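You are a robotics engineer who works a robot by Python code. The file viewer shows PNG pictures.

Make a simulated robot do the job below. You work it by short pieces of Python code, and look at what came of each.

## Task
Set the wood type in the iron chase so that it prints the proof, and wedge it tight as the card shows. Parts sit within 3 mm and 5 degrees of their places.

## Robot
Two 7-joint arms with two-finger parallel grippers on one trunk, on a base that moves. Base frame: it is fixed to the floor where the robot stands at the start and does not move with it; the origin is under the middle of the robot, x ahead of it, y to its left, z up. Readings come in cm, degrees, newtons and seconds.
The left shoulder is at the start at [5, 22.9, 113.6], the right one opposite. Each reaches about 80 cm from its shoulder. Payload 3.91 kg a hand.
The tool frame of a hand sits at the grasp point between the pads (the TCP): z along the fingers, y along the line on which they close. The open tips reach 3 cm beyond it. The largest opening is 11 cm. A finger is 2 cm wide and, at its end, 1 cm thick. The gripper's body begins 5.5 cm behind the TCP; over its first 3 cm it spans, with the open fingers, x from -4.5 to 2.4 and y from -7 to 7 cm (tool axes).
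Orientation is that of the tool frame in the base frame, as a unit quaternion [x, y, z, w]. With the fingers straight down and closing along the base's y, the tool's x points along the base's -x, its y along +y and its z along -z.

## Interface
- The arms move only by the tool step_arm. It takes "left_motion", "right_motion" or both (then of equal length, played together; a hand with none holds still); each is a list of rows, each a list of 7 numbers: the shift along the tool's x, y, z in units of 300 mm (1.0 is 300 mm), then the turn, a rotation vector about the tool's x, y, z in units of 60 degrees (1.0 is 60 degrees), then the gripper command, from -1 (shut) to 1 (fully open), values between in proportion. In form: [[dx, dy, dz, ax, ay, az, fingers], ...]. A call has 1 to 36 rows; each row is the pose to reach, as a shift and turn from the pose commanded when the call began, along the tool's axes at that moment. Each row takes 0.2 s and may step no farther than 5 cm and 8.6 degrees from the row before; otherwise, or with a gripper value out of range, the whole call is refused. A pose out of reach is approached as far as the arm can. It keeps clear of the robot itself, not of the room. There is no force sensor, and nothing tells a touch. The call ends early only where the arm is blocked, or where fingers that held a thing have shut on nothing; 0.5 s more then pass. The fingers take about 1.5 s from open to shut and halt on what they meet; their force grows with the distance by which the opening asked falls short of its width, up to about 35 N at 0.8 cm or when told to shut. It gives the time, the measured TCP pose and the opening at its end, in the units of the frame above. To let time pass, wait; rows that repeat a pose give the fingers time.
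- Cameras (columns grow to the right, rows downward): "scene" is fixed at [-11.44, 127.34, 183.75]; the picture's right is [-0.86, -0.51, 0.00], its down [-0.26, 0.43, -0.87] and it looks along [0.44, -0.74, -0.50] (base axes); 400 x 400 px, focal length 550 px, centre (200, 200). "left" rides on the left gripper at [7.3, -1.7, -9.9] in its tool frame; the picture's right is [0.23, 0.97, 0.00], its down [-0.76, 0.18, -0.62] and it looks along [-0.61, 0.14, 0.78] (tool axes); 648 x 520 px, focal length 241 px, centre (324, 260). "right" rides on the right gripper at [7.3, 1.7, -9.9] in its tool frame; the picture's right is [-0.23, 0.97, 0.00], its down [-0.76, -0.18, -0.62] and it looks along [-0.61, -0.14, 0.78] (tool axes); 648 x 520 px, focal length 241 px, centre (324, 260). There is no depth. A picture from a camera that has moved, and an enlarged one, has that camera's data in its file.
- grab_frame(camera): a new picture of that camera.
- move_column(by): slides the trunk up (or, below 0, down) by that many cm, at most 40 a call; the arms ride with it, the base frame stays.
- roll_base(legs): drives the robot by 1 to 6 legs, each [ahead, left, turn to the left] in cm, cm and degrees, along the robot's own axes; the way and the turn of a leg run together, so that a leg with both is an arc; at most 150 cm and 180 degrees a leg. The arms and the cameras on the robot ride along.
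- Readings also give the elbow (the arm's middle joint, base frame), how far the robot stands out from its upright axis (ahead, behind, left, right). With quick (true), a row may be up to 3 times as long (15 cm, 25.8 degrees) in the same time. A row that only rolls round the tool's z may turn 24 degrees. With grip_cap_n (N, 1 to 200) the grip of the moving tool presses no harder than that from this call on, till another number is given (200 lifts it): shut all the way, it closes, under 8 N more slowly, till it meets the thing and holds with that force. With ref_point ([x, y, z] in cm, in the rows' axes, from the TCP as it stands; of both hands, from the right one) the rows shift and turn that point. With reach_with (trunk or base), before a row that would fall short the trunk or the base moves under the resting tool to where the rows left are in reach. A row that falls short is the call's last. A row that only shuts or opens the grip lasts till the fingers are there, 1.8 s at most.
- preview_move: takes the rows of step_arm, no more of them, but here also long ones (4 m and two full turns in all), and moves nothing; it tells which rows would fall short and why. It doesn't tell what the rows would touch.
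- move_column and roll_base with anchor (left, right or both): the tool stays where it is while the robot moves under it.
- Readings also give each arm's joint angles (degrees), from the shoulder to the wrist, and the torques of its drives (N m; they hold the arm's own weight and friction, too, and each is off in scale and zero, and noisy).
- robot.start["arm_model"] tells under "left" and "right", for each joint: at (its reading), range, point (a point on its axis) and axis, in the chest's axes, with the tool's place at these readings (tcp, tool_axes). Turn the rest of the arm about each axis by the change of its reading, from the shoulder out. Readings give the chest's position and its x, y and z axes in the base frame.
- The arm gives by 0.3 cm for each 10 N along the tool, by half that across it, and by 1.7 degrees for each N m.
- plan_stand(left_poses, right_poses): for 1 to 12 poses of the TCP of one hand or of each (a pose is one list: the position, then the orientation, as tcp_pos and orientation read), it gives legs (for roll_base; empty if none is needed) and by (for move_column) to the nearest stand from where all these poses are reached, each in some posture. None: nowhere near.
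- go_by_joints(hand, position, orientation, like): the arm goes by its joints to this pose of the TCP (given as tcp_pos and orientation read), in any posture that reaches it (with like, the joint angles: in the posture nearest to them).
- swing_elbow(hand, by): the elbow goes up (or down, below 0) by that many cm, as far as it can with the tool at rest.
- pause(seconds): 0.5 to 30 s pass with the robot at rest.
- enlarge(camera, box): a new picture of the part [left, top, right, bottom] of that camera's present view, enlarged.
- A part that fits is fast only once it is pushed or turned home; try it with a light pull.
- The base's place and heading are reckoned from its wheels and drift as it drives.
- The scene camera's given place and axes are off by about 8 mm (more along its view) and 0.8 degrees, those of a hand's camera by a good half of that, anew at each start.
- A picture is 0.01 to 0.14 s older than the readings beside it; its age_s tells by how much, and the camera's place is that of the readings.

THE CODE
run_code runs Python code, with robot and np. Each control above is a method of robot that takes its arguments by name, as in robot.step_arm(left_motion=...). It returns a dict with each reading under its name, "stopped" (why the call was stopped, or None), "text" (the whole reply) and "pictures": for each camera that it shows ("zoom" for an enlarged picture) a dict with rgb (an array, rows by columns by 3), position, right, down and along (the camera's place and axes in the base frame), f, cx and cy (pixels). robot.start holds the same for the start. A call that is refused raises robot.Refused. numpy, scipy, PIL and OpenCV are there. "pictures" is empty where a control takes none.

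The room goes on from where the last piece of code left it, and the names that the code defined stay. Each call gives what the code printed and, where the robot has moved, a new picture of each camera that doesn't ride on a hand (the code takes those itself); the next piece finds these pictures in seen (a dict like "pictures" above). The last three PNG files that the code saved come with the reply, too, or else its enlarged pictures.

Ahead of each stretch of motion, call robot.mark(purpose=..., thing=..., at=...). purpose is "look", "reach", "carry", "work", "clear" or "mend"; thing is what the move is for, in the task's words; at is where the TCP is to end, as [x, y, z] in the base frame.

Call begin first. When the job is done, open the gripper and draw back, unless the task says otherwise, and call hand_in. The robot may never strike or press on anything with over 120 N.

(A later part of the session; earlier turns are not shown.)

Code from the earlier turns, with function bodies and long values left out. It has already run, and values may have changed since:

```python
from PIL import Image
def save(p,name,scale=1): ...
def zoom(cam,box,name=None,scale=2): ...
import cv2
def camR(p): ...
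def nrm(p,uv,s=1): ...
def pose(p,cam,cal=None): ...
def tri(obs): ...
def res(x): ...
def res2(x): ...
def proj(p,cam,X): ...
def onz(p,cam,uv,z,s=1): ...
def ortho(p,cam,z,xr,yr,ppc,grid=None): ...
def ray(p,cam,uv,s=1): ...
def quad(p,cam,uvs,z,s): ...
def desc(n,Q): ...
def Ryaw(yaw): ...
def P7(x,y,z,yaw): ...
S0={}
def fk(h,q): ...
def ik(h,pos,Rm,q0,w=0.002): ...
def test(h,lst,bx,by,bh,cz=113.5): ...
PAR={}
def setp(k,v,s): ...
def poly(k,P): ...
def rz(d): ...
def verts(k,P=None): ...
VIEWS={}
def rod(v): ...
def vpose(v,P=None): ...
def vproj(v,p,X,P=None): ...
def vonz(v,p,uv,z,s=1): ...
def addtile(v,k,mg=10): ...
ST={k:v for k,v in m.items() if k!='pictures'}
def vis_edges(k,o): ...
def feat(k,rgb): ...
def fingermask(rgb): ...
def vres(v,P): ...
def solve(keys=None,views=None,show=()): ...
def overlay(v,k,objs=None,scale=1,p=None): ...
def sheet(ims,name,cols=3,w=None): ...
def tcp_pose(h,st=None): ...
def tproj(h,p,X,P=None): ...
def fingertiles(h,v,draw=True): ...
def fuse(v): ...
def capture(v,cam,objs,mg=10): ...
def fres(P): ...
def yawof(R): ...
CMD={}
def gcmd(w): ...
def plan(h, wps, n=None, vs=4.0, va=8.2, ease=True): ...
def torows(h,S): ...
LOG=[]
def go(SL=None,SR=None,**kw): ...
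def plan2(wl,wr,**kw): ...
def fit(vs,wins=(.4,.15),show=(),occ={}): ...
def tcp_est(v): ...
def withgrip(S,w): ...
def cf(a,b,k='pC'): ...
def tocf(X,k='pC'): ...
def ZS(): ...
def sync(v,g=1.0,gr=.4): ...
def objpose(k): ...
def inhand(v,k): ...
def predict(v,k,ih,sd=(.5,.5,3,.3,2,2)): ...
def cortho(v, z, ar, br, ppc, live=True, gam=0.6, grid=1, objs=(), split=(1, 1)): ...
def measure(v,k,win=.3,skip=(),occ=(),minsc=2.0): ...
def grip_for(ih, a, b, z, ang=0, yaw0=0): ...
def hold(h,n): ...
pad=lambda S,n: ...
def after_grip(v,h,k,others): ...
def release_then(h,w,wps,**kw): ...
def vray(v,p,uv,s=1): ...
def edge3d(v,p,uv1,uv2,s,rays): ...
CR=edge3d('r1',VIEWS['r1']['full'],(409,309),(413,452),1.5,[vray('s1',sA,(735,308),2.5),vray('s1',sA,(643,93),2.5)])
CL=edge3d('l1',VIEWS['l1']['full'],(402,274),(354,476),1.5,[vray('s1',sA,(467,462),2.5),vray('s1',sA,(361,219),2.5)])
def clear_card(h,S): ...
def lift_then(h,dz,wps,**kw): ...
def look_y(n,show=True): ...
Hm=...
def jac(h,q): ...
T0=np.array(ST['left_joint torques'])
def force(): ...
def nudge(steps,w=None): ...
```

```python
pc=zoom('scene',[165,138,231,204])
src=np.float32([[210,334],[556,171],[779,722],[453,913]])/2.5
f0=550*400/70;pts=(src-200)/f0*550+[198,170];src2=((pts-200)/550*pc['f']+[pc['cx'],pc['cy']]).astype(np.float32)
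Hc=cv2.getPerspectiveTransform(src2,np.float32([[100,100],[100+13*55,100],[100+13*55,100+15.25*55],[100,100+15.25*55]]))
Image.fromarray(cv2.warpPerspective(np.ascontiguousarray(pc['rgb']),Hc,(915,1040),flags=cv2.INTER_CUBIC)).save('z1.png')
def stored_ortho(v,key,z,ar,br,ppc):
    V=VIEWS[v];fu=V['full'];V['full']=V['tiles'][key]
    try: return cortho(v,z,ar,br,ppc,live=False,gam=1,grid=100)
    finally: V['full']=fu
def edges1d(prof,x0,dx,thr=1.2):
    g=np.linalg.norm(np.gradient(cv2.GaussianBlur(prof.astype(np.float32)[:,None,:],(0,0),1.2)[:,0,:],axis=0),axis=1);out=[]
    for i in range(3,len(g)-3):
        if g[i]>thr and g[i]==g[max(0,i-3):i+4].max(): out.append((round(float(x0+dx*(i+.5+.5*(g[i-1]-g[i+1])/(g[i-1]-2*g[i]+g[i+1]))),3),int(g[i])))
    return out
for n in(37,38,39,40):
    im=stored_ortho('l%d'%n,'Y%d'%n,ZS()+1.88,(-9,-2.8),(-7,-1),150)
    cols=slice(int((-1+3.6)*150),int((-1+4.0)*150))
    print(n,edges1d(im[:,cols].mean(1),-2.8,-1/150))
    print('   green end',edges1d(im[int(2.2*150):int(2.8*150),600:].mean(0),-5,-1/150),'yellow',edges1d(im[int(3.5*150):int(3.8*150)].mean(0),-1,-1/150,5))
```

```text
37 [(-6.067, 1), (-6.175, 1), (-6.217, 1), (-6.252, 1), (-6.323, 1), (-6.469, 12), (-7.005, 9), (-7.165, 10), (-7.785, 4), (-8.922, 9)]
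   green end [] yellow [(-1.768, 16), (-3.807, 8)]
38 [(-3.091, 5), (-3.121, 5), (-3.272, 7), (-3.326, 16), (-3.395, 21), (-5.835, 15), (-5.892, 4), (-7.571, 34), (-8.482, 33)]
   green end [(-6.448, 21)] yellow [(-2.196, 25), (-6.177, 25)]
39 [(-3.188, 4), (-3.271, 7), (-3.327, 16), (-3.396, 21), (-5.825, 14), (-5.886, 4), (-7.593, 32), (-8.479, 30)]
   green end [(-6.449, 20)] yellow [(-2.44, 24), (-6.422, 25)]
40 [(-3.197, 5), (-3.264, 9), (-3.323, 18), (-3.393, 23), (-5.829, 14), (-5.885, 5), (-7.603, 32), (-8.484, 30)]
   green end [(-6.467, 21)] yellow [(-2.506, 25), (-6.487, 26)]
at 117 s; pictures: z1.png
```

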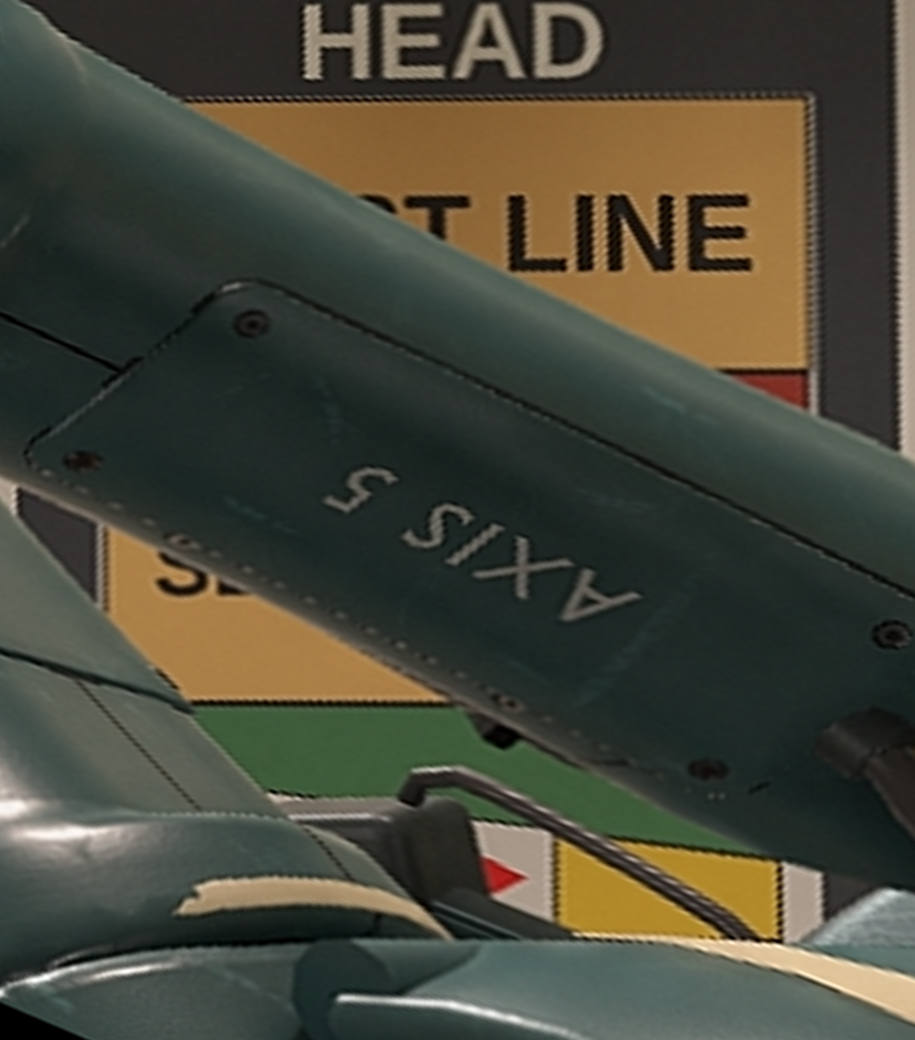

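```python
def joints(n):
    im=stored_ortho('l%d'%n,'Y%d'%n,ZS()+1.88,(-9,-2.8),(-7,-1),150)
    cols=slice(int((-1+3.6)*150),int((-1+4.0)*150))
    print(n,edges1d(im[:,cols].mean(1),-2.8,-1/150))
    print('   green end',edges1d(im[int(2.2*150):int(2.8*150),600:].mean(0),-5,-1/150),'yellow',edges1d(im[int(3.5*150):int(3.8*150)].mean(0),-1,-1/150,5))
robot.mark(purpose='work',thing='yellow wedge, light pull to check it',at=[float(x) for x in CMD['left']['p']])
m=go(nudge([(-.1,.2,0),(-.22,.42,0)]));print('F',force())
look_y(41);joints(41)
sheet([cortho('l41',ZS()+1.9,(-9,-2.5),(-8,0),120,gam=.5),],'z1.png')
```

```text
t 117.3 rows 2 stopped None chest [31.54, 5.97, 113.48]
left [56.74 -2.87 90.42] err [ 0.1  -0.07  0.03] rot [-0.16 -0.56  0.03] w 3.92 q [102, 2, -107, 118, -87, 70, 114]
right [ 56.87 -24.78 105.96] err [ 0.03 -0.07 -0.04] rot [0.47 0.08 0.11] w 5.74 q [105, 71, -80, 134, -69, 104, -115]
F [-4.48  1.61 -2.26]
pC [65.04  0.28 -9.36] +- [0.01 0.01 0.03]
v_l41 [ 0.04 -0.02  0.03 -0.    0.04  0.02] +- [0.03 0.02 0.03 0.07 0.07 0.07]
v_r41 [ 0.01 -0.04 -0.01  0.07  0.02  0.01] +- [0.03 0.03 0.03 0.06 0.05 0.05]
{'l40': (8, 0.1), 'r40': (20, 0.34), 'l41': (8, 0.08), 'r41': (18, 0.26)}
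{'l41': {'C': 4, 'Y41': 0}, 'r41': {'C': 3, 'M': 6, 'Y41': 0}}
[array([-6.19, -6.44, 86.17]), array([-5.68, -2.45, 86.18]), array([-7.61, -2.45, 86.16]), array([-7.6 , -6.44, 86.16])] 86.17400217660258 tcp [-7.55 -4.46 90.39] cmd [-7.78 -4.4  90.39] [8.69, 0.24, 3.36, 2.72, 0.99, -0.03, 0.22]
41 [(-3.203, 5), (-3.268, 9), (-3.328, 19), (-3.399, 22), (-5.854, 18), (-5.906, 5), (-7.609, 35), (-8.497, 32)]
   green end [(-6.443, 21)] yellow [(-2.455, 27), (-6.445, 27)]
at 117 s; pictures: scene, z1.png
```

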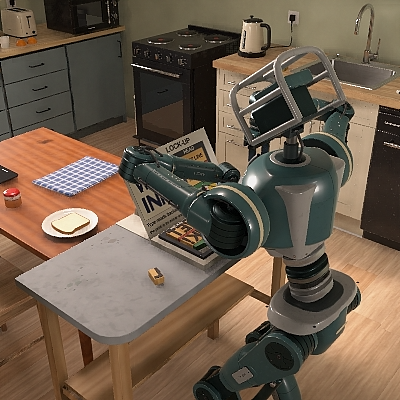

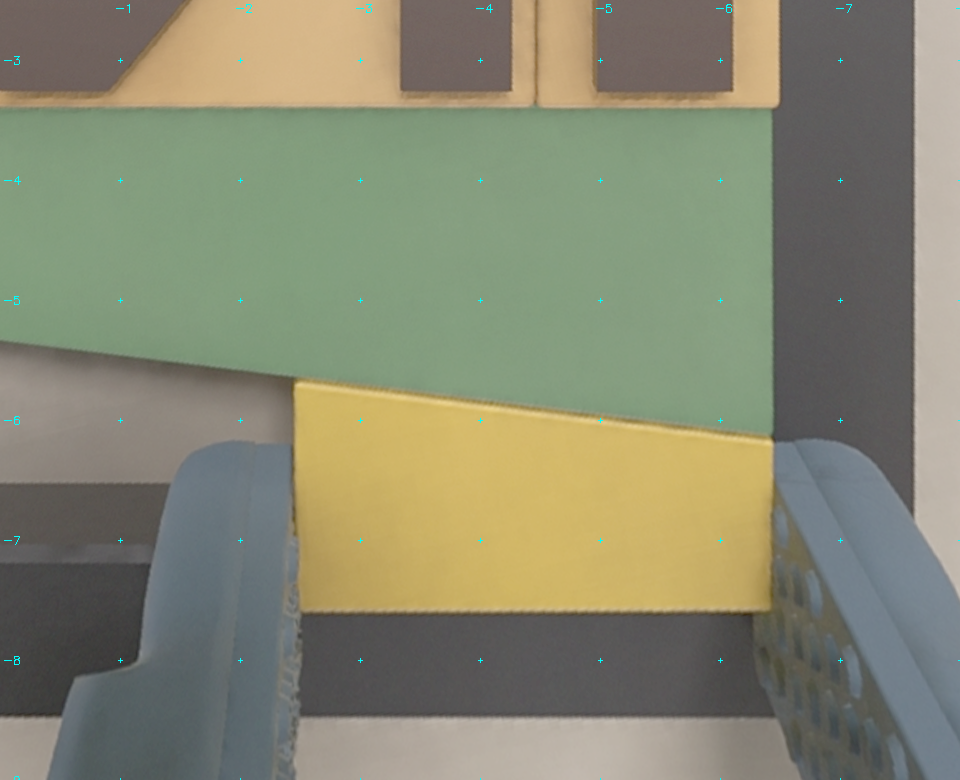

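```python
robot.mark(purpose='work',thing='yellow wedge, pressed toward the head to take up play',at=[float(x) for x in CMD['left']['p']])
m=go(nudge([(.25,-.06,0),(.5,-.1,0)]));print('F',force())
look_y(42);joints(42)
sheet([cortho('l42',ZS()+1.9,(-9,-2.5),(-8,0),120,gam=.5),],'z1.png')
sheet([cortho('l42',ZS()+1.95,(-9,3.5),(-8,8),75,gam=.6,split=(3,3)),],'z2.png')
```

```text
t 118.0 rows 2 stopped None chest [31.73, 6.0, 113.51]
left [56.89 -2.85 90.31] err [-0.23  0.13 -0.08] rot [ 0.35  0.09 -0.09] w 3.92 q [102, 3, -107, 117, -86, 71, 113]
right [ 56.86 -24.8  106.05] err [ 0.02 -0.09  0.05] rot [ 0.46 -0.04  0.11] w 5.74 q [105, 71, -80, 134, -69, 104, -115]
F [4.58 0.2  1.05]
pC [65.04  0.28 -9.36] +- [0.01 0.01 0.03]
v_l42 [-0.   -0.04 -0.01  0.04 -0.01  0.01] +- [0.03 0.02 0.03 0.07 0.07 0.07]
v_r42 [ 0.03 -0.02 -0.01  0.03  0.04 -0.  ] +- [0.03 0.03 0.03 0.06 0.05 0.04]
{'l41': (8, 0.08), 'r41': (18, 0.26), 'l42': (8, 0.03), 'r42': (20, 0.29)}
{'l42': {'C': 4, 'Y42': 0}, 'r42': {'C': 4, 'M': 6, 'Y42': 0}}
[array([-6.16, -6.37, 86.14]), array([-5.65, -2.39, 86.17]), array([-7.57, -2.39, 86.18]), array([-7.58, -6.37, 86.14])] 86.17505162999952 tcp [-7.48 -4.42 90.38] cmd [-7.28 -4.5  90.39] [10.73, 2.59, 4.78, -1.7, -0.81, 0.5, 0.01]
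42 [(-3.119, 5), (-3.157, 5), (-3.263, 9), (-3.317, 20), (-3.385, 25), (-5.784, 18), (-5.849, 4), (-7.556, 37), (-8.475, 34)]
   green end [(-6.456, 23)] yellow [(-2.405, 27), (-6.382, 26)]
at 118 s; pictures: scene, z1.png, z2.png
```

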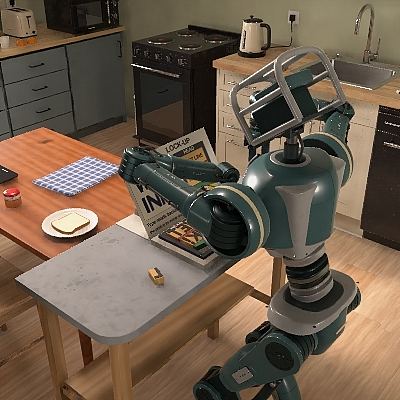

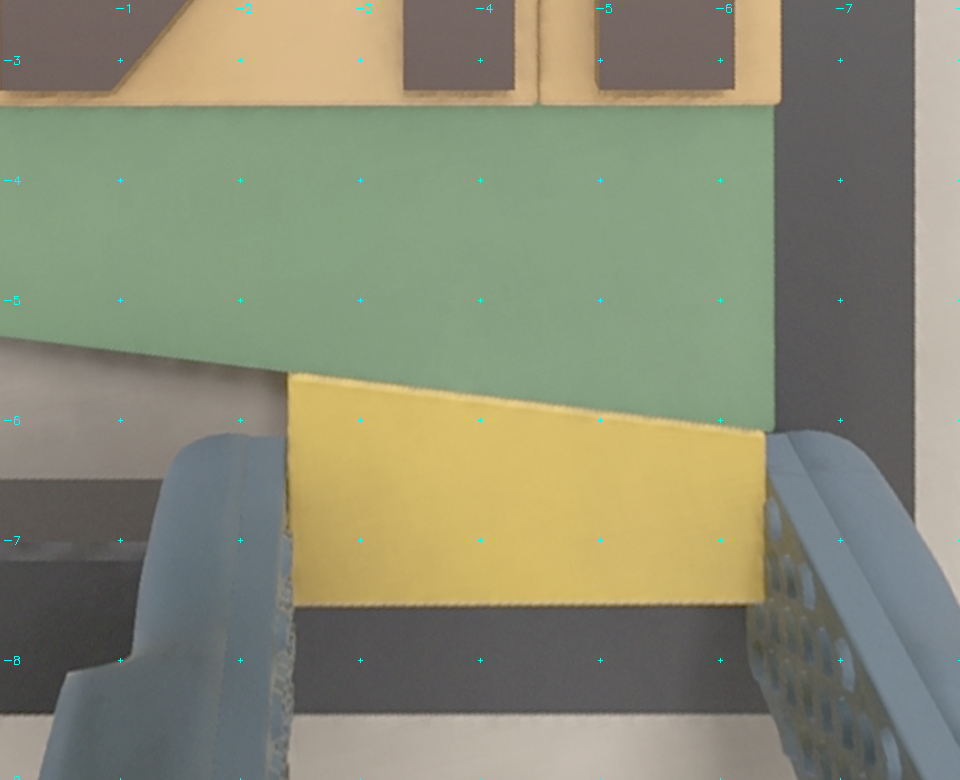

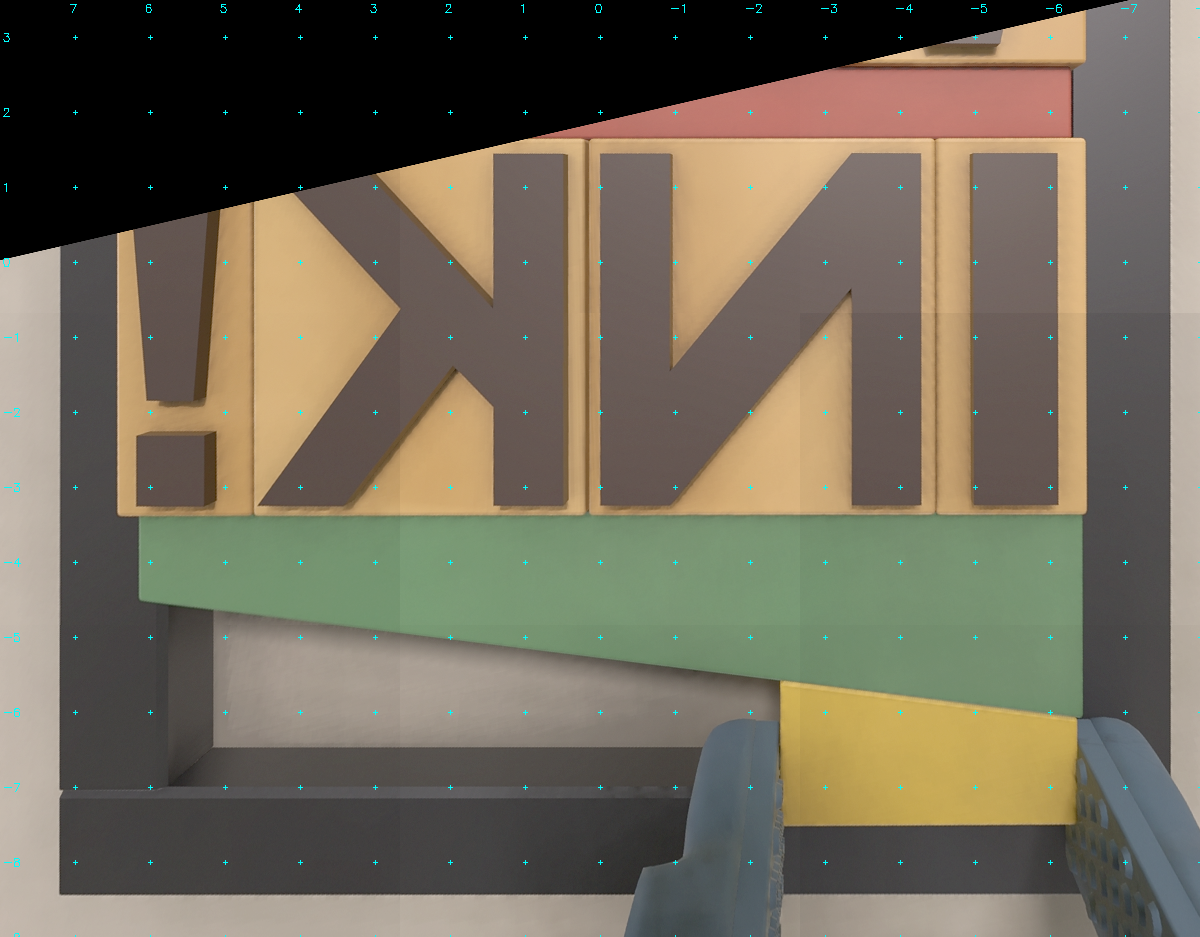

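```python
ex=CR[0]-CL[0];ex[2]=0;ex/=np.linalg.norm(ex);up=(CR[1]-CR[0]+CL[1]-CL[0])/2;up-=ex*(up@ex);up/=np.linalg.norm(up);O_=CR[0]
def card_ortho(v,p,sr,tr,ppc):
    s_=sr[0]+(np.arange(int((sr[1]-sr[0])*ppc))+.5)/ppc;t_=tr[1]-(np.arange(int((tr[1]-tr[0])*ppc))+.5)/ppc
    X=O_+t_[:,None,None]*up+s_[None,:,None]*ex;uv=vproj(v,p,X).astype(np.float32)-.5
    return cv2.remap(np.ascontiguousarray(p['rgb']).astype(np.uint8),uv[...,0],uv[...,1],cv2.INTER_CUBIC)
pr=zoom('right',[312,240,420,327])
A1=card_ortho('r42',pr,(-19,0),(1,10),70);A2=card_ortho('s1',S0['I'],(-19,0),(1,10),70);A3=card_ortho('r6',VIEWS['r6']['full'],(-19,0),(1,10),70);A4=card_ortho('r1',VIEWS['r1']['full'],(-19,0),(1,10),70)
sheet([A1,A2],'z1.png',1);sheet([A3,A4],'z2.png',1)
```

```text
at 118 s; pictures: z1.png, z2.png
```

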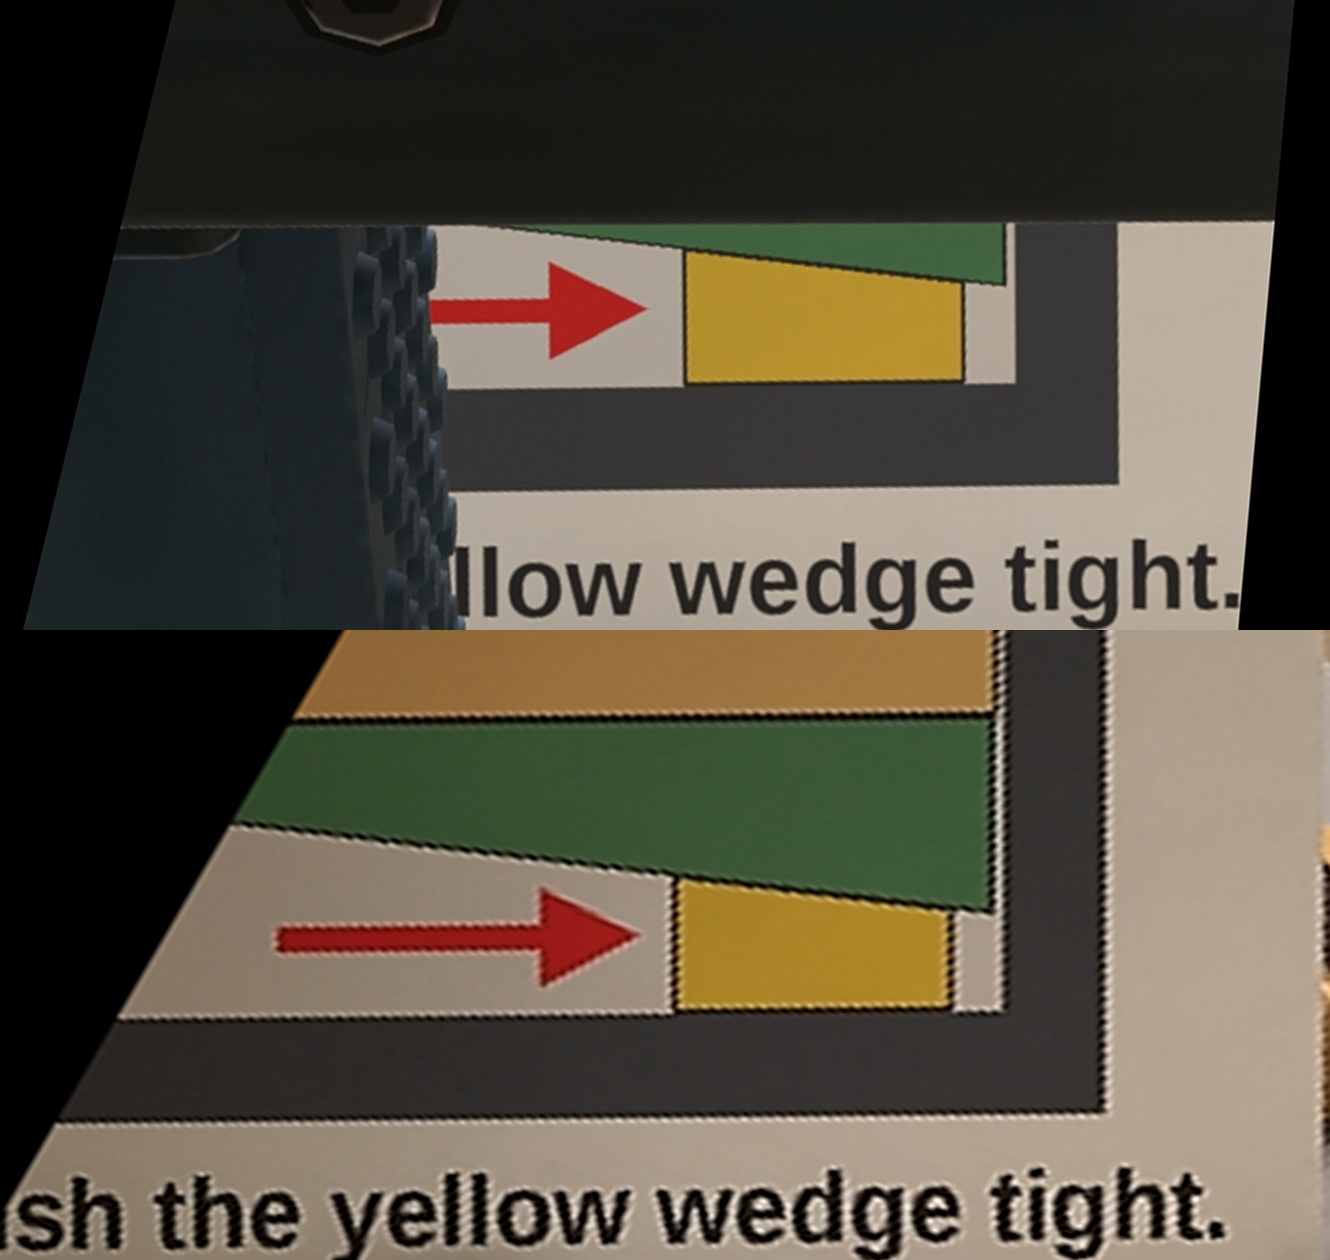

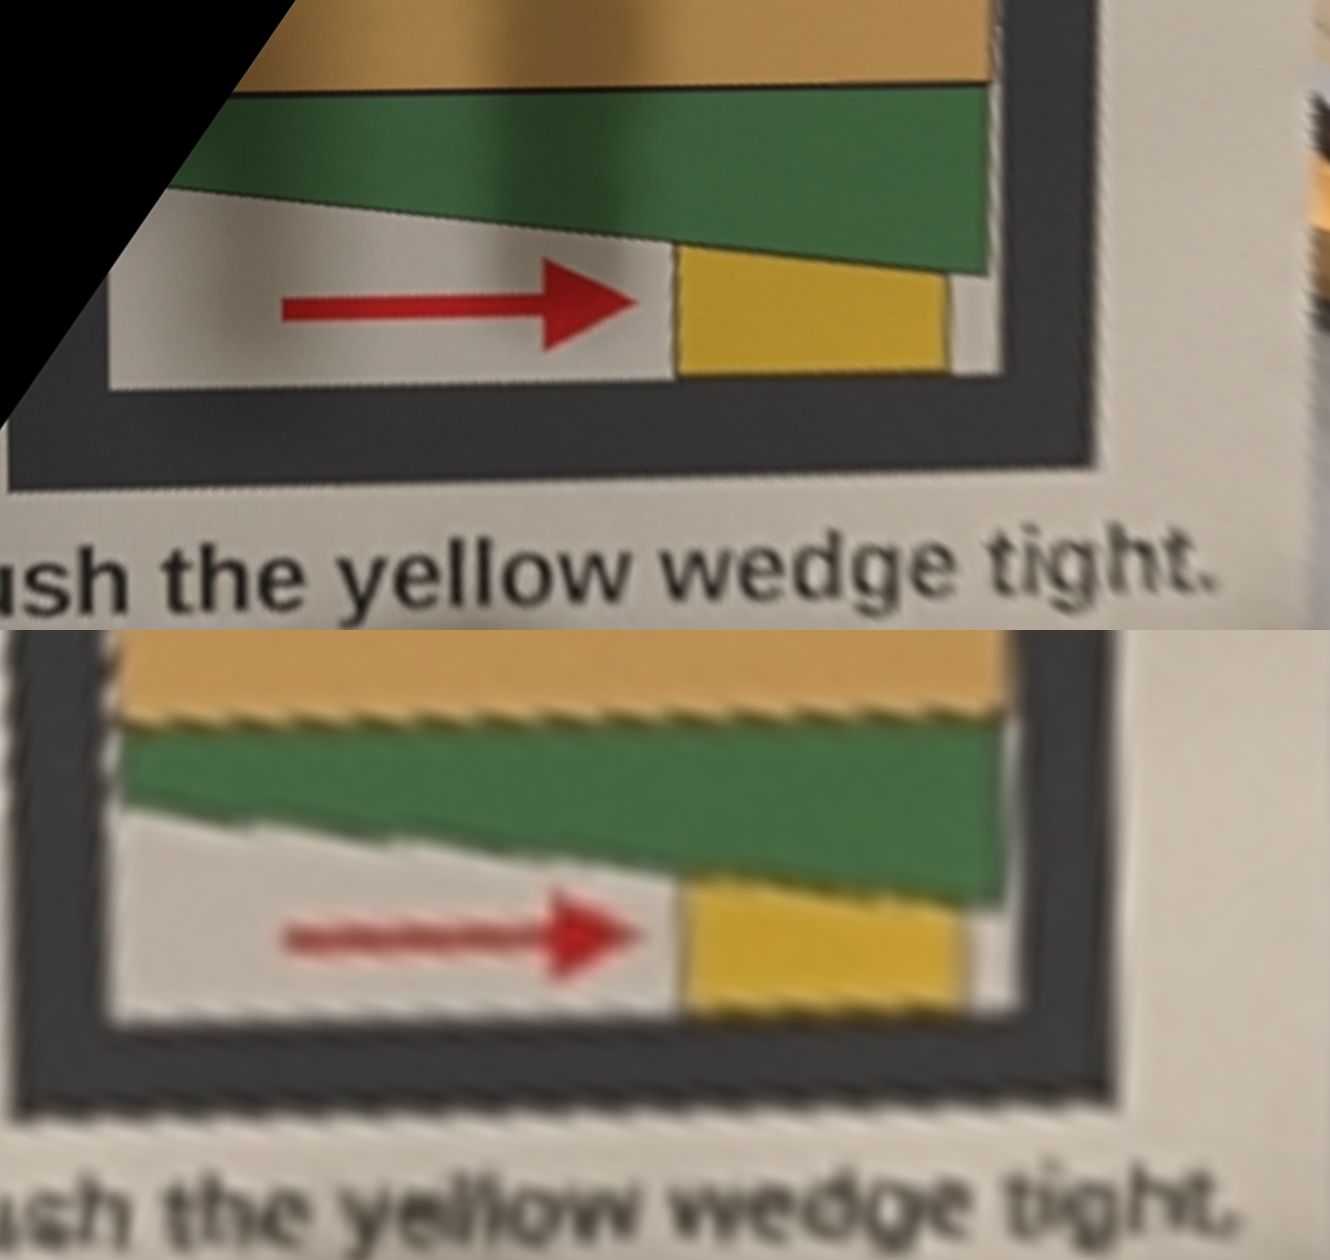

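```python
B1=card_ortho('s1',pc,(-12,-2),(14,23),110)
pr2=zoom('right',[318,262,372,305]);B2=card_ortho('r42',pr,(-11,-2),(2.5,7),120)
sheet([B1],'z1.png');sheet([B2],'z2.png')
print(np.round(B1[:,500:560].mean((1,2))[230:330]).astype(int))
print(np.round(B1[400:460].mean((0,2))[760:860]).astype(int))
```

```text
[40 40 40 40 40 40 40 40 40 40 40 40 40 40 40 40 40 40 40 41 41 41 41 41 41 41 41 41 41 41 41 41 41 41 41 41 41 41 41 41 41 41 41 41 41 41 41 41 40 40 40 40 40
 40 41 41 41 41 41 41 41 41 41 41 41 41 41 41 41 41 41 41 41 41 41 41 41 42 42 42 42 42 41 41 41 41 41 41 41 41 41 41 41 41 41 41 41 41 41 41]
[109 109 109 108 108 108 108 108 108 108 108 108 109 109 110 111 112 113 114 115 116 116 117 117 117 116 115 113 109 105 100  94  88  81  74  69  64  61  60
  62  64  69  74  80  86  91  94  96  95  93  89  84  78  72  65  59  53  49  45  42  39  38  37  36  36  37  37  38  39  40  41  42  43  44  44  45  45  45
  45  45  44  44  44  44  44  44  44  44  44  44  44  44  44  44  44  44  44  44  44  44]
at 118 s; pictures: z1.png, z2.png
```

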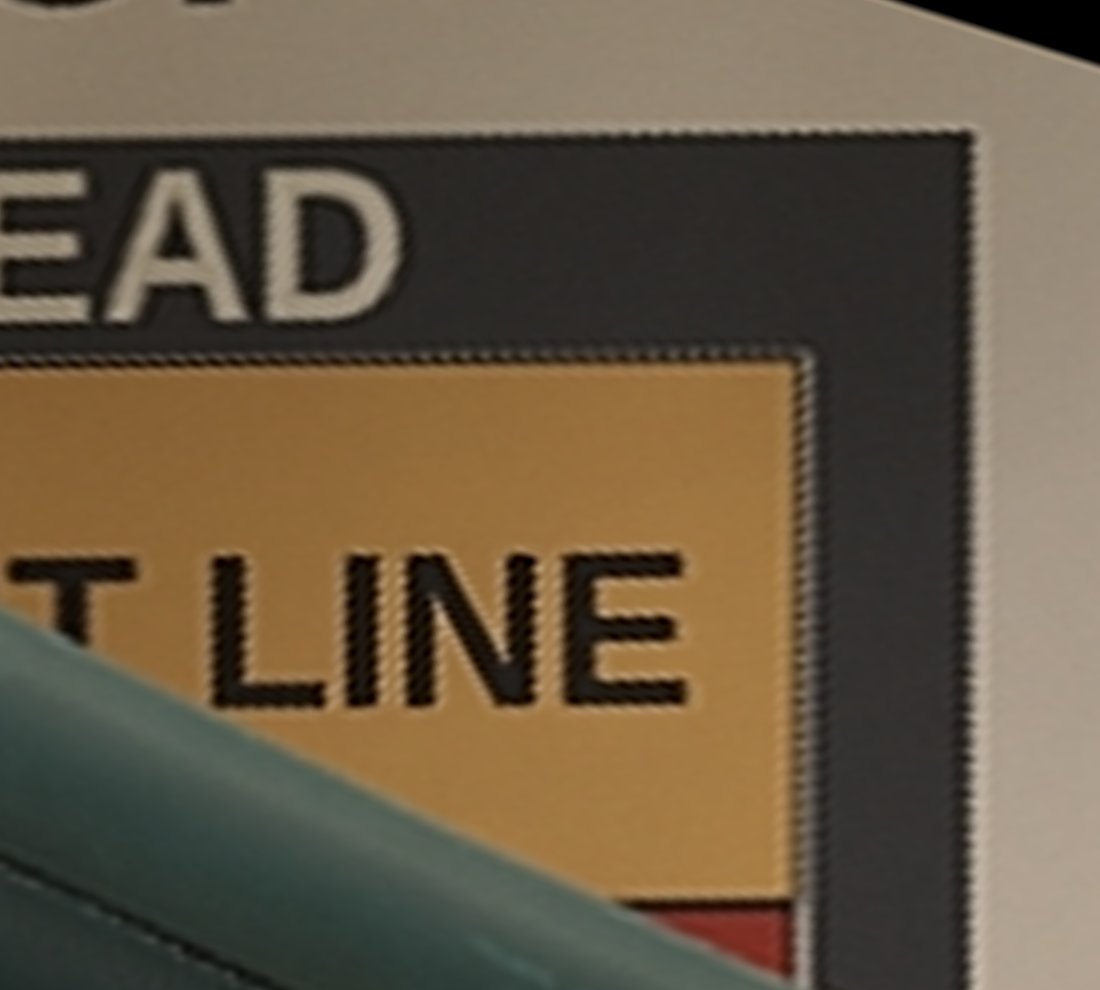

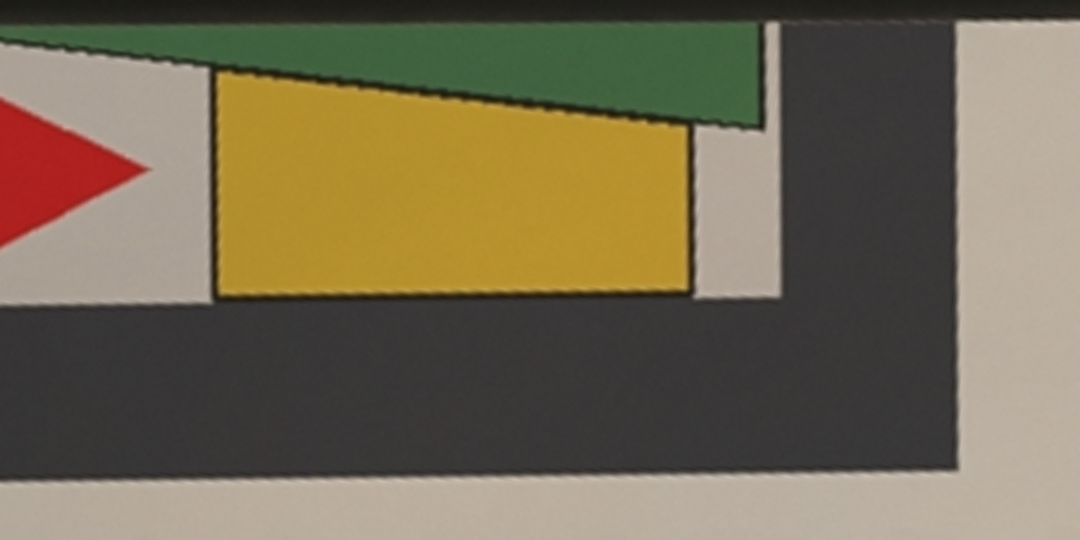

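```python
def at_c(a,b,w,z=None): return [*cf(a,b),CMD['left']['p'][2] if z is None else z,CMD['left']['yaw'],w]
S=np.array([at_c(-7.5,-4.45,5.2,90.45),at_c(-6.75,-4.4,5.2,90.45),at_c(-6.7,-3.95,5.2,90.45),at_c(-6.7,-3.55,5.2,90.45)])
robot.mark(purpose='mend',thing='green wedge, shifted left to take up play',at=[float(x) for x in S[-1,:3]])
m=go(np.r_[[at_c(-7.5,-4.45,0,90.45)],S]);print('F',force())
look_y(43);joints(43)
sheet([cortho('l43',ZS()+1.88,(-9,0),(-8,8),75,gam=.6,split=(2,3)),],'z1.png')
```

```text
t 119.6 rows 5 stopped None chest [31.48, 5.87, 113.6]
left [57.85 -2.17 90.53] err [ 0.   -0.04  0.08] rot [-0.36 -0.2  -0.2 ] w 5.25 q [102, 5, -107, 118, -87, 70, 112]
right [ 56.89 -24.85 106.02] err [ 0.05 -0.14  0.02] rot [0.47 0.08 0.11] w 5.74 q [105, 71, -80, 134, -69, 104, -115]
F [0.7  3.3  0.83]
pC [65.04  0.28 -9.36] +- [0.01 0.01 0.03]
v_l43 [-0.03 -0.05  0.05  0.01 -0.   -0.02] +- [0.03 0.02 0.03 0.07 0.07 0.07]
v_r43 [ 0.06 -0.02  0.02 -0.01  0.06  0.01] +- [0.03 0.03 0.03 0.06 0.04 0.04]
{'l42': (8, 0.03), 'r42': (20, 0.27), 'l43': (8, 0.1), 'r43': (20, 0.44)}
{'l43': {'C': 4, 'Y43': 0}, 'r43': {'C': 4, 'M': 6, 'Y43': 0}}
[array([-5.41, -5.58, 86.22]), array([-4.9 , -1.6 , 86.21]), array([-6.82, -1.6 , 86.21]), array([-6.83, -5.58, 86.21])] 86.17671269607627 tcp [-6.75 -3.59 90.43] cmd [-6.7  -3.55 90.45] [10.26, 2.28, 3.66, 0.67, 0.14, 0.77, 0.14]
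43 [(-3.292, 16), (-3.339, 9), (-3.4, 18), (-5.849, 12), (-7.58, 34), (-8.439, 29)]
   green end [(-6.228, 20), (-6.289, 4)] yellow [(-2.182, 8), (-2.228, 22), (-6.203, 23), (-6.249, 6)]
at 120 s; pictures: scene, z1.png
```

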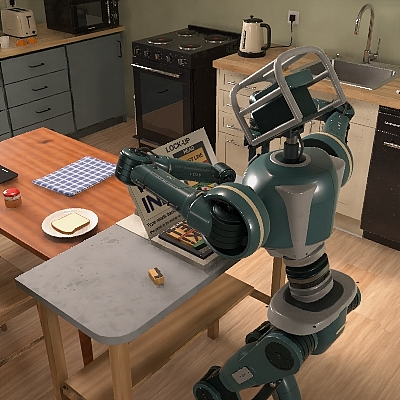

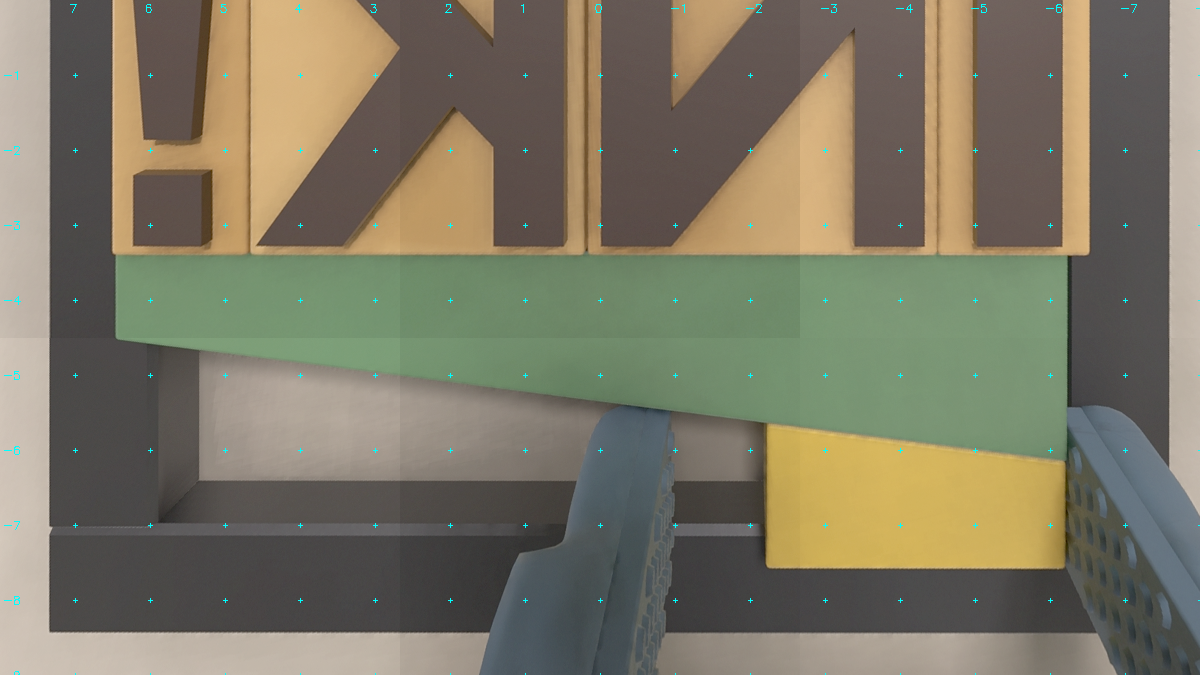

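```python
S=np.array([at_c(-6.9,-3.95,5.2,90.45),at_c(-7.5,-4.03,5.2,90.45)])
robot.mark(purpose='mend',thing='yellow wedge, to its place on the card',at=[float(x) for x in S[-1,:3]])
m=go(S);print('F',force())
look_y(44);joints(44)
sheet([cortho('l44',ZS()+1.88,(-9,0),(-8,8),75,gam=.6,split=(2,3)),],'z1.png')
```

```text
t 120.2 rows 2 stopped None chest [31.48, 5.91, 113.6]
left [56.87 -2.44 90.41] err [-0.11  0.04 -0.04] rot [-0.26 -0.32  0.14] w 5.2 q [102, 4, -107, 119, -87, 70, 114]
right [ 56.89 -24.81 106.04] err [ 0.05 -0.1   0.04] rot [0.47 0.08 0.11] w 5.74 q [105, 71, -80, 134, -69, 104, -115]
F [0.11 0.09 1.72]
pC [65.04  0.28 -9.35] +- [0.01 0.01 0.03]
v_l44 [-0.07  0.02 -0.01 -0.02 -0.06 -0.04] +- [0.03 0.02 0.03 0.07 0.07 0.07]
v_r44 [ 0.06 -0.02  0.03 -0.01  0.05  0.  ] +- [0.03 0.03 0.03 0.06 0.04 0.04]
{'l43': (8, 0.1), 'r43': (20, 0.43), 'l44': (8, 0.04), 'r44': (20, 0.38)}
{'l44': {'C': 4, 'Y44': 0}, 'r44': {'C': 4, 'M': 6, 'Y44': 0}}
[array([-6.21, -5.9 , 86.18]), array([-5.71, -1.91, 86.19]), array([-7.64, -1.91, 86.18]), array([-7.63, -5.9 , 86.18])] 86.17740023204199 tcp [-7.57 -3.92 90.4 ] cmd [-7.5  -4.03 90.45] [10.41, 0.65, 4.96, 0.51, -0.01, 0.11, 0.18]
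44 [(-3.09, 5), (-3.127, 5), (-3.262, 7), (-3.318, 17), (-3.389, 21), (-5.842, 15), (-7.572, 36), (-8.479, 32)]
   green end [(-6.224, 27), (-6.309, 7)] yellow [(-1.291, 7), (-2.227, 26), (-6.207, 41), (-6.313, 6), (-6.36, 7)]
at 120 s; pictures: scene, z1.png
```

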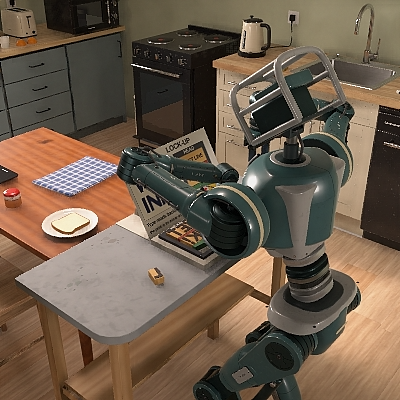

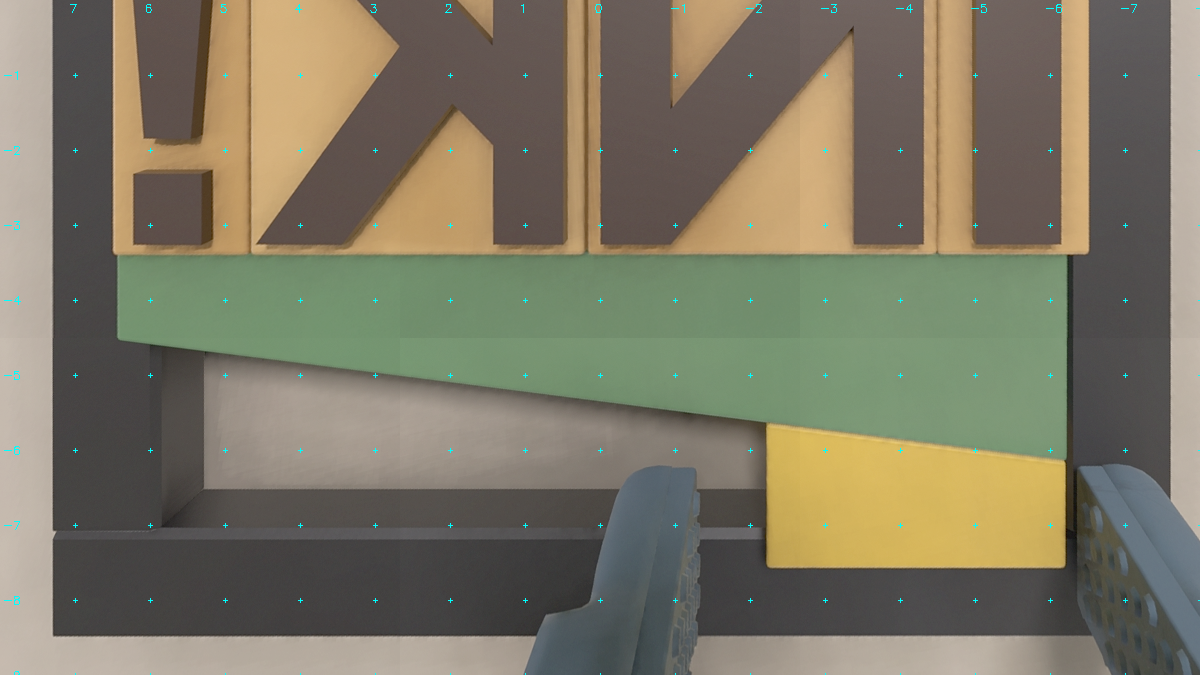

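```python
m=go(np.array([at_c(-7.47,-4.12,5.2,90.45),at_c(-7.47,-4.12,0,90.45)]));print('F',force())
look_y(45);joints(45)
sheet([cortho('l45',ZS()+1.88,(-9,0),(-8,8),75,gam=.6,split=(2,3)),],'z1.png')
```

```text
t 121.6 rows 2 stopped None chest [31.49, 5.91, 113.6]
left [56.94 -2.41 90.39] err [-0.06  0.16 -0.06] rot [-0.26 -0.32  0.03] w 3.92 q [102, 4, -107, 119, -87, 70, 114]
right [ 56.9  -24.81 106.03] err [ 0.06 -0.1   0.03] rot [0.47 0.08 0.11] w 5.74 q [105, 71, -80, 134, -69, 104, -115]
F [-0.08  0.09  0.48]
pC [65.04  0.28 -9.35] +- [0.01 0.01 0.03]
v_l45 [-0.02 -0.02 -0.01  0.01 -0.02 -0.01] +- [0.03 0.02 0.03 0.07 0.07 0.07]
v_r45 [ 0.06 -0.02  0.02 -0.01  0.04  0.02] +- [0.03 0.03 0.03 0.06 0.04 0.04]
{'l44': (8, 0.04), 'r44': (20, 0.39), 'l45': (8, 0.11), 'r45': (20, 0.33)}
{'l45': {'C': 4, 'Y45': 0}, 'r45': {'C': 4, 'M': 6, 'Y45': 0}}
[array([-6.16, -5.98, 86.2 ]), array([-5.65, -1.99, 86.21]), array([-7.58, -1.99, 86.2 ]), array([-7.58, -5.98, 86.19])] 86.1779674579126 tcp [-7.51 -4.   90.42] cmd [-7.47 -4.12 90.45] [10.0, 0.99, 4.61, 0.49, 0.04, 0.08, 0.16]
45 [(-3.055, 6), (-3.278, 8), (-3.334, 19), (-3.403, 24), (-5.89, 20), (-5.941, 4), (-7.585, 39), (-8.489, 37)]
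   green end [(-6.215, 31), (-6.305, 9)] yellow [(-1.959, 10), (-1.995, 23), (-5.972, 29)]
at 122 s; pictures: scene, z1.png
```

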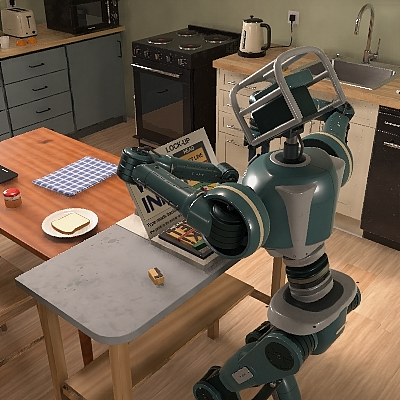

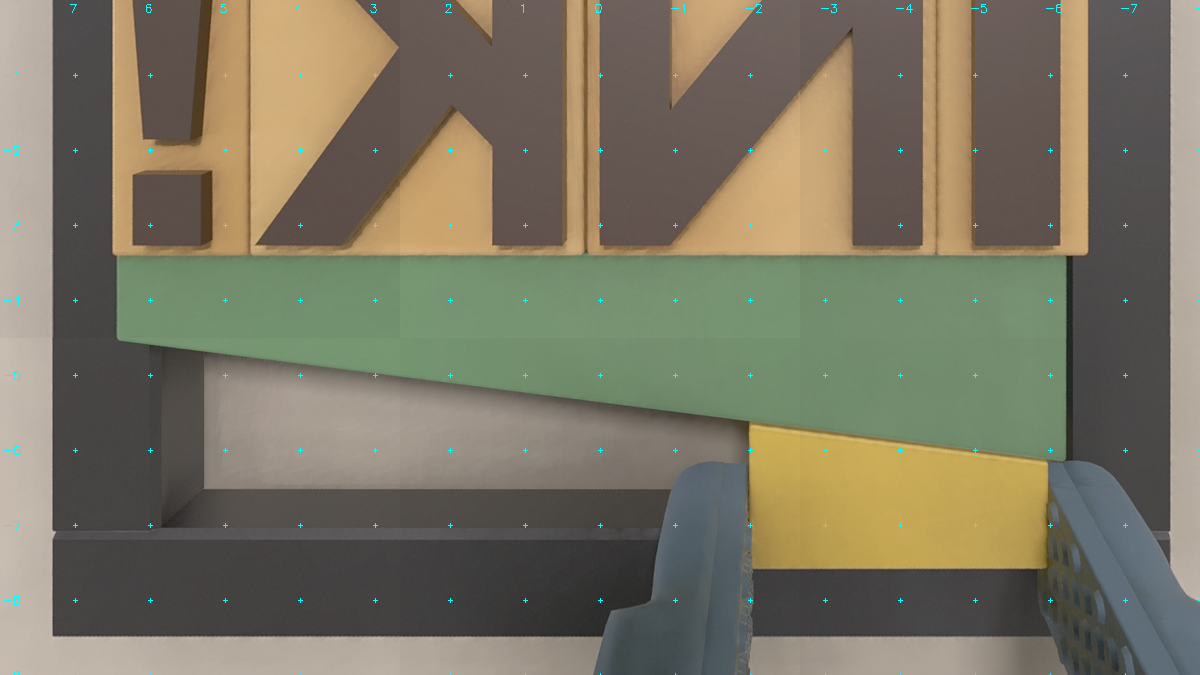

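```python
S=np.array([at_c(a,b,0,90.43) for a,b in[(-7.46,-3.3),(-7.44,-1.8),(-7.42,-.3),(-7.42,0.0),(-7.44,-1.0),(-7.46,-2.0),(-7.47,-2.7),(-7.48,-3.15),(-7.48,-3.45),(-7.48,-3.62)]])
robot.mark(purpose='mend',thing='yellow wedge, drawn clear and pressed home again',at=[float(x) for x in at_c(-7.48,-3.8,0,90.43)[:3]])
m=go(S);print('F',force())
look_y(46);joints(46)
sheet([cortho('l46',ZS()+1.88,(-9,0),(-8,8),60,gam=.6,split=(2,3)),],'z1.png')
```

```text
t 123.9 rows 10 stopped None chest [31.5, 5.91, 113.61]
left [57.01 -2.1  90.32] err [-0.06 -0.02 -0.11] rot [-0.27 -0.44  0.03] w 3.92 q [102, 4, -107, 119, -87, 70, 114]
right [ 56.91 -24.81 106.03] err [ 0.07 -0.1   0.03] rot [0.47 0.08 0.11] w 5.74 q [105, 71, -80, 134, -69, 104, -115]
F [-0.51 -0.23 -0.21]
pC [65.04  0.28 -9.34] +- [0.01 0.01 0.03]
v_l46 [-0.03  0.03 -0.03 -0.01 -0.03 -0.02] +- [0.03 0.02 0.03 0.07 0.07 0.07]
v_r46 [ 0.06 -0.01  0.02 -0.01  0.03  0.02] +- [0.03 0.03 0.03 0.06 0.04 0.04]
{'l45': (8, 0.12), 'r45': (20, 0.33), 'l46': (8, 0.15), 'r46': (20, 0.37)}
{'l46': {'C': 4, 'Y46': 0}, 'r46': {'C': 4, 'M': 6, 'Y46': 0}}
[array([-6.15, -5.58, 86.19]), array([-5.65, -1.6 , 86.2 ]), array([-7.58, -1.6 , 86.19]), array([-7.57, -5.58, 86.19])] 86.17789307045638 tcp [-7.51 -3.61 90.41] cmd [-7.48 -3.62 90.43] [9.23, 1.37, 4.75, 1.13, 0.07, -0.02, 0.21]
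46 [(-2.983, 5), (-3.271, 7), (-3.326, 17), (-3.396, 22), (-5.844, 8), (-5.93, 21), (-5.984, 5), (-7.578, 36), (-8.48, 33)]
   green end [(-6.211, 29), (-6.279, 8), (-6.969, 1)] yellow [(-1.601, 22), (-5.576, 27)]
at 124 s; pictures: scene, z1.png
```

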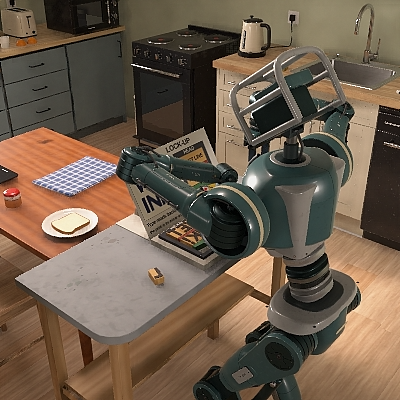

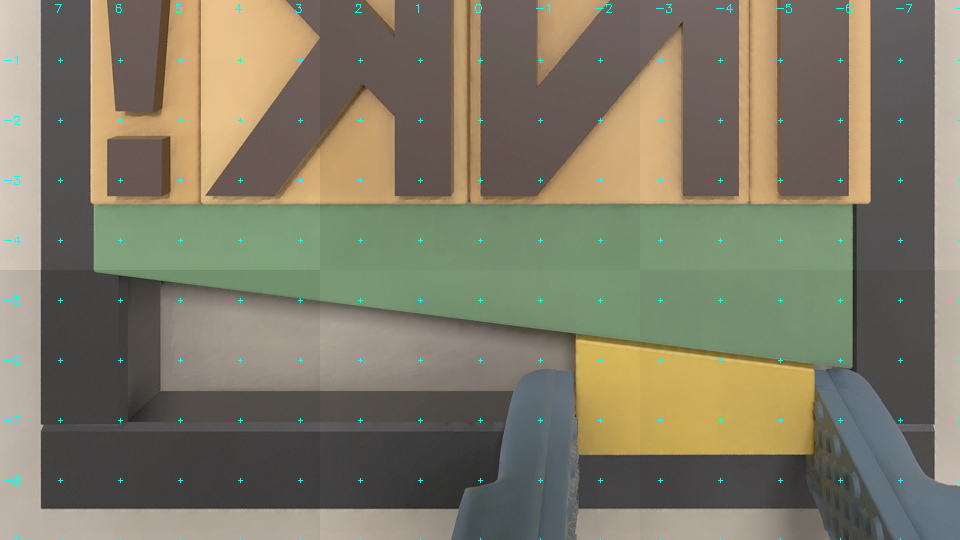

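```python
robot.mark(purpose='work',thing='yellow wedge',at=[float(x) for x in at_c(-7.48,-4.0,0,90.43)[:3]])
m=go(np.array([at_c(-7.48,-3.79,0,90.42)]));print('F',force())
look_y(47);joints(47)
m=go(np.array([at_c(-7.48,-3.9,0,90.42),at_c(-7.48,-4.02,0,90.42)]));print('F',force())
look_y(48);joints(48)
sheet([cortho('l48',ZS()+1.88,(-9,0),(-8,8),60,gam=.6,split=(2,3)),],'z1.png')
```

```text
t 124.4 rows 1 stopped None chest [31.5, 5.91, 113.61]
left [56.99 -2.17 90.45] err [-0.05  0.08  0.03] rot [-0.26 -0.32  0.03] w 3.92 q [102, 4, -107, 119, -87, 70, 114]
right [ 56.91 -24.82 106.03] err [ 0.07 -0.11  0.03] rot [0.47 0.08 0.11] w 5.74 q [105, 71, -80, 134, -69, 104, -115]
F [-0.63 -0.22  1.02]
pC [65.04  0.27 -9.34] +- [0.01 0.01 0.03]
v_l47 [ 0.01 -0.01  0.03 -0.01  0.02  0.  ] +- [0.03 0.02 0.03 0.07 0.07 0.07]
v_r47 [ 0.06 -0.02  0.02 -0.    0.04  0.02] +- [0.03 0.03 0.03 0.06 0.04 0.04]
{'l46': (8, 0.14), 'r46': (20, 0.37), 'l47': (8, 0.06), 'r47': (20, 0.34)}
{'l47': {'C': 4, 'Y47': 0}, 'r47': {'C': 4, 'M': 6, 'Y47': 0}}
[array([-6.14, -5.7 , 86.22]), array([-5.64, -1.72, 86.23]), array([-7.56, -1.72, 86.22]), array([-7.56, -5.7 , 86.22])] 86.17846066342571 tcp [-7.49 -3.72 90.44] cmd [-7.48 -3.79 90.42] [9.64, 0.45, 5.07, 0.04, 0.13, 0.0, 0.15]
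47 [(-2.98, 5), (-3.263, 8), (-3.32, 17), (-3.389, 23), (-5.846, 7), (-5.916, 21), (-5.964, 5), (-7.58, 35), (-8.483, 34)]
   green end [(-6.215, 29), (-6.291, 9)] yellow [(-1.719, 22), (-5.703, 27)]
t 125.0 rows 2 stopped None chest [31.49, 5.9, 113.61]
left [57.   -2.4  90.43] err [-0.01  0.08  0.01] rot [-0.26 -0.32  0.03] w 3.92 q [102, 3, -107, 119, -87, 70, 113]
right [ 56.9  -24.82 106.03] err [ 0.06 -0.11  0.03] rot [0.47 0.08 0.11] w 5.74 q [105, 71, -80, 134, -69, 104, -115]
F [-0.27  0.15  0.26]
pC [65.04  0.27 -9.34] +- [0.01 0.01 0.03]
v_l48 [-0.06 -0.03  0.02  0.01 -0.04 -0.03] +- [0.03 0.02 0.03 0.07 0.07 0.07]
v_r48 [ 0.05 -0.01  0.02 -0.01  0.05 -0.01] +- [0.03 0.03 0.03 0.06 0.04 0.04]
{'l47': (8, 0.06), 'r47': (20, 0.34), 'l48': (8, 0.08), 'r48': (20, 0.4)}
{'l48': {'C': 4, 'Y48': 0}, 'r48': {'C': 4, 'M': 6, 'Y48': 0}}
[array([-6.11, -5.95, 86.22]), array([-5.61, -1.96, 86.23]), array([-7.53, -1.96, 86.22]), array([-7.53, -5.95, 86.21])] 86.17943859416809 tcp [-7.46 -3.97 90.44] cmd [-7.48 -4.02 90.42] [9.31, 0.45, 4.92, 0.46, 0.06, 0.12, 0.07]
48 [(-3.041, 5), (-3.264, 8), (-3.319, 17), (-3.389, 22), (-5.855, 17), (-5.908, 3), (-7.552, 36), (-8.481, 34)]
   green end [(-6.228, 29), (-6.317, 9)] yellow [(-1.965, 21), (-5.947, 25)]
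at 125 s; pictures: scene, z1.png
```

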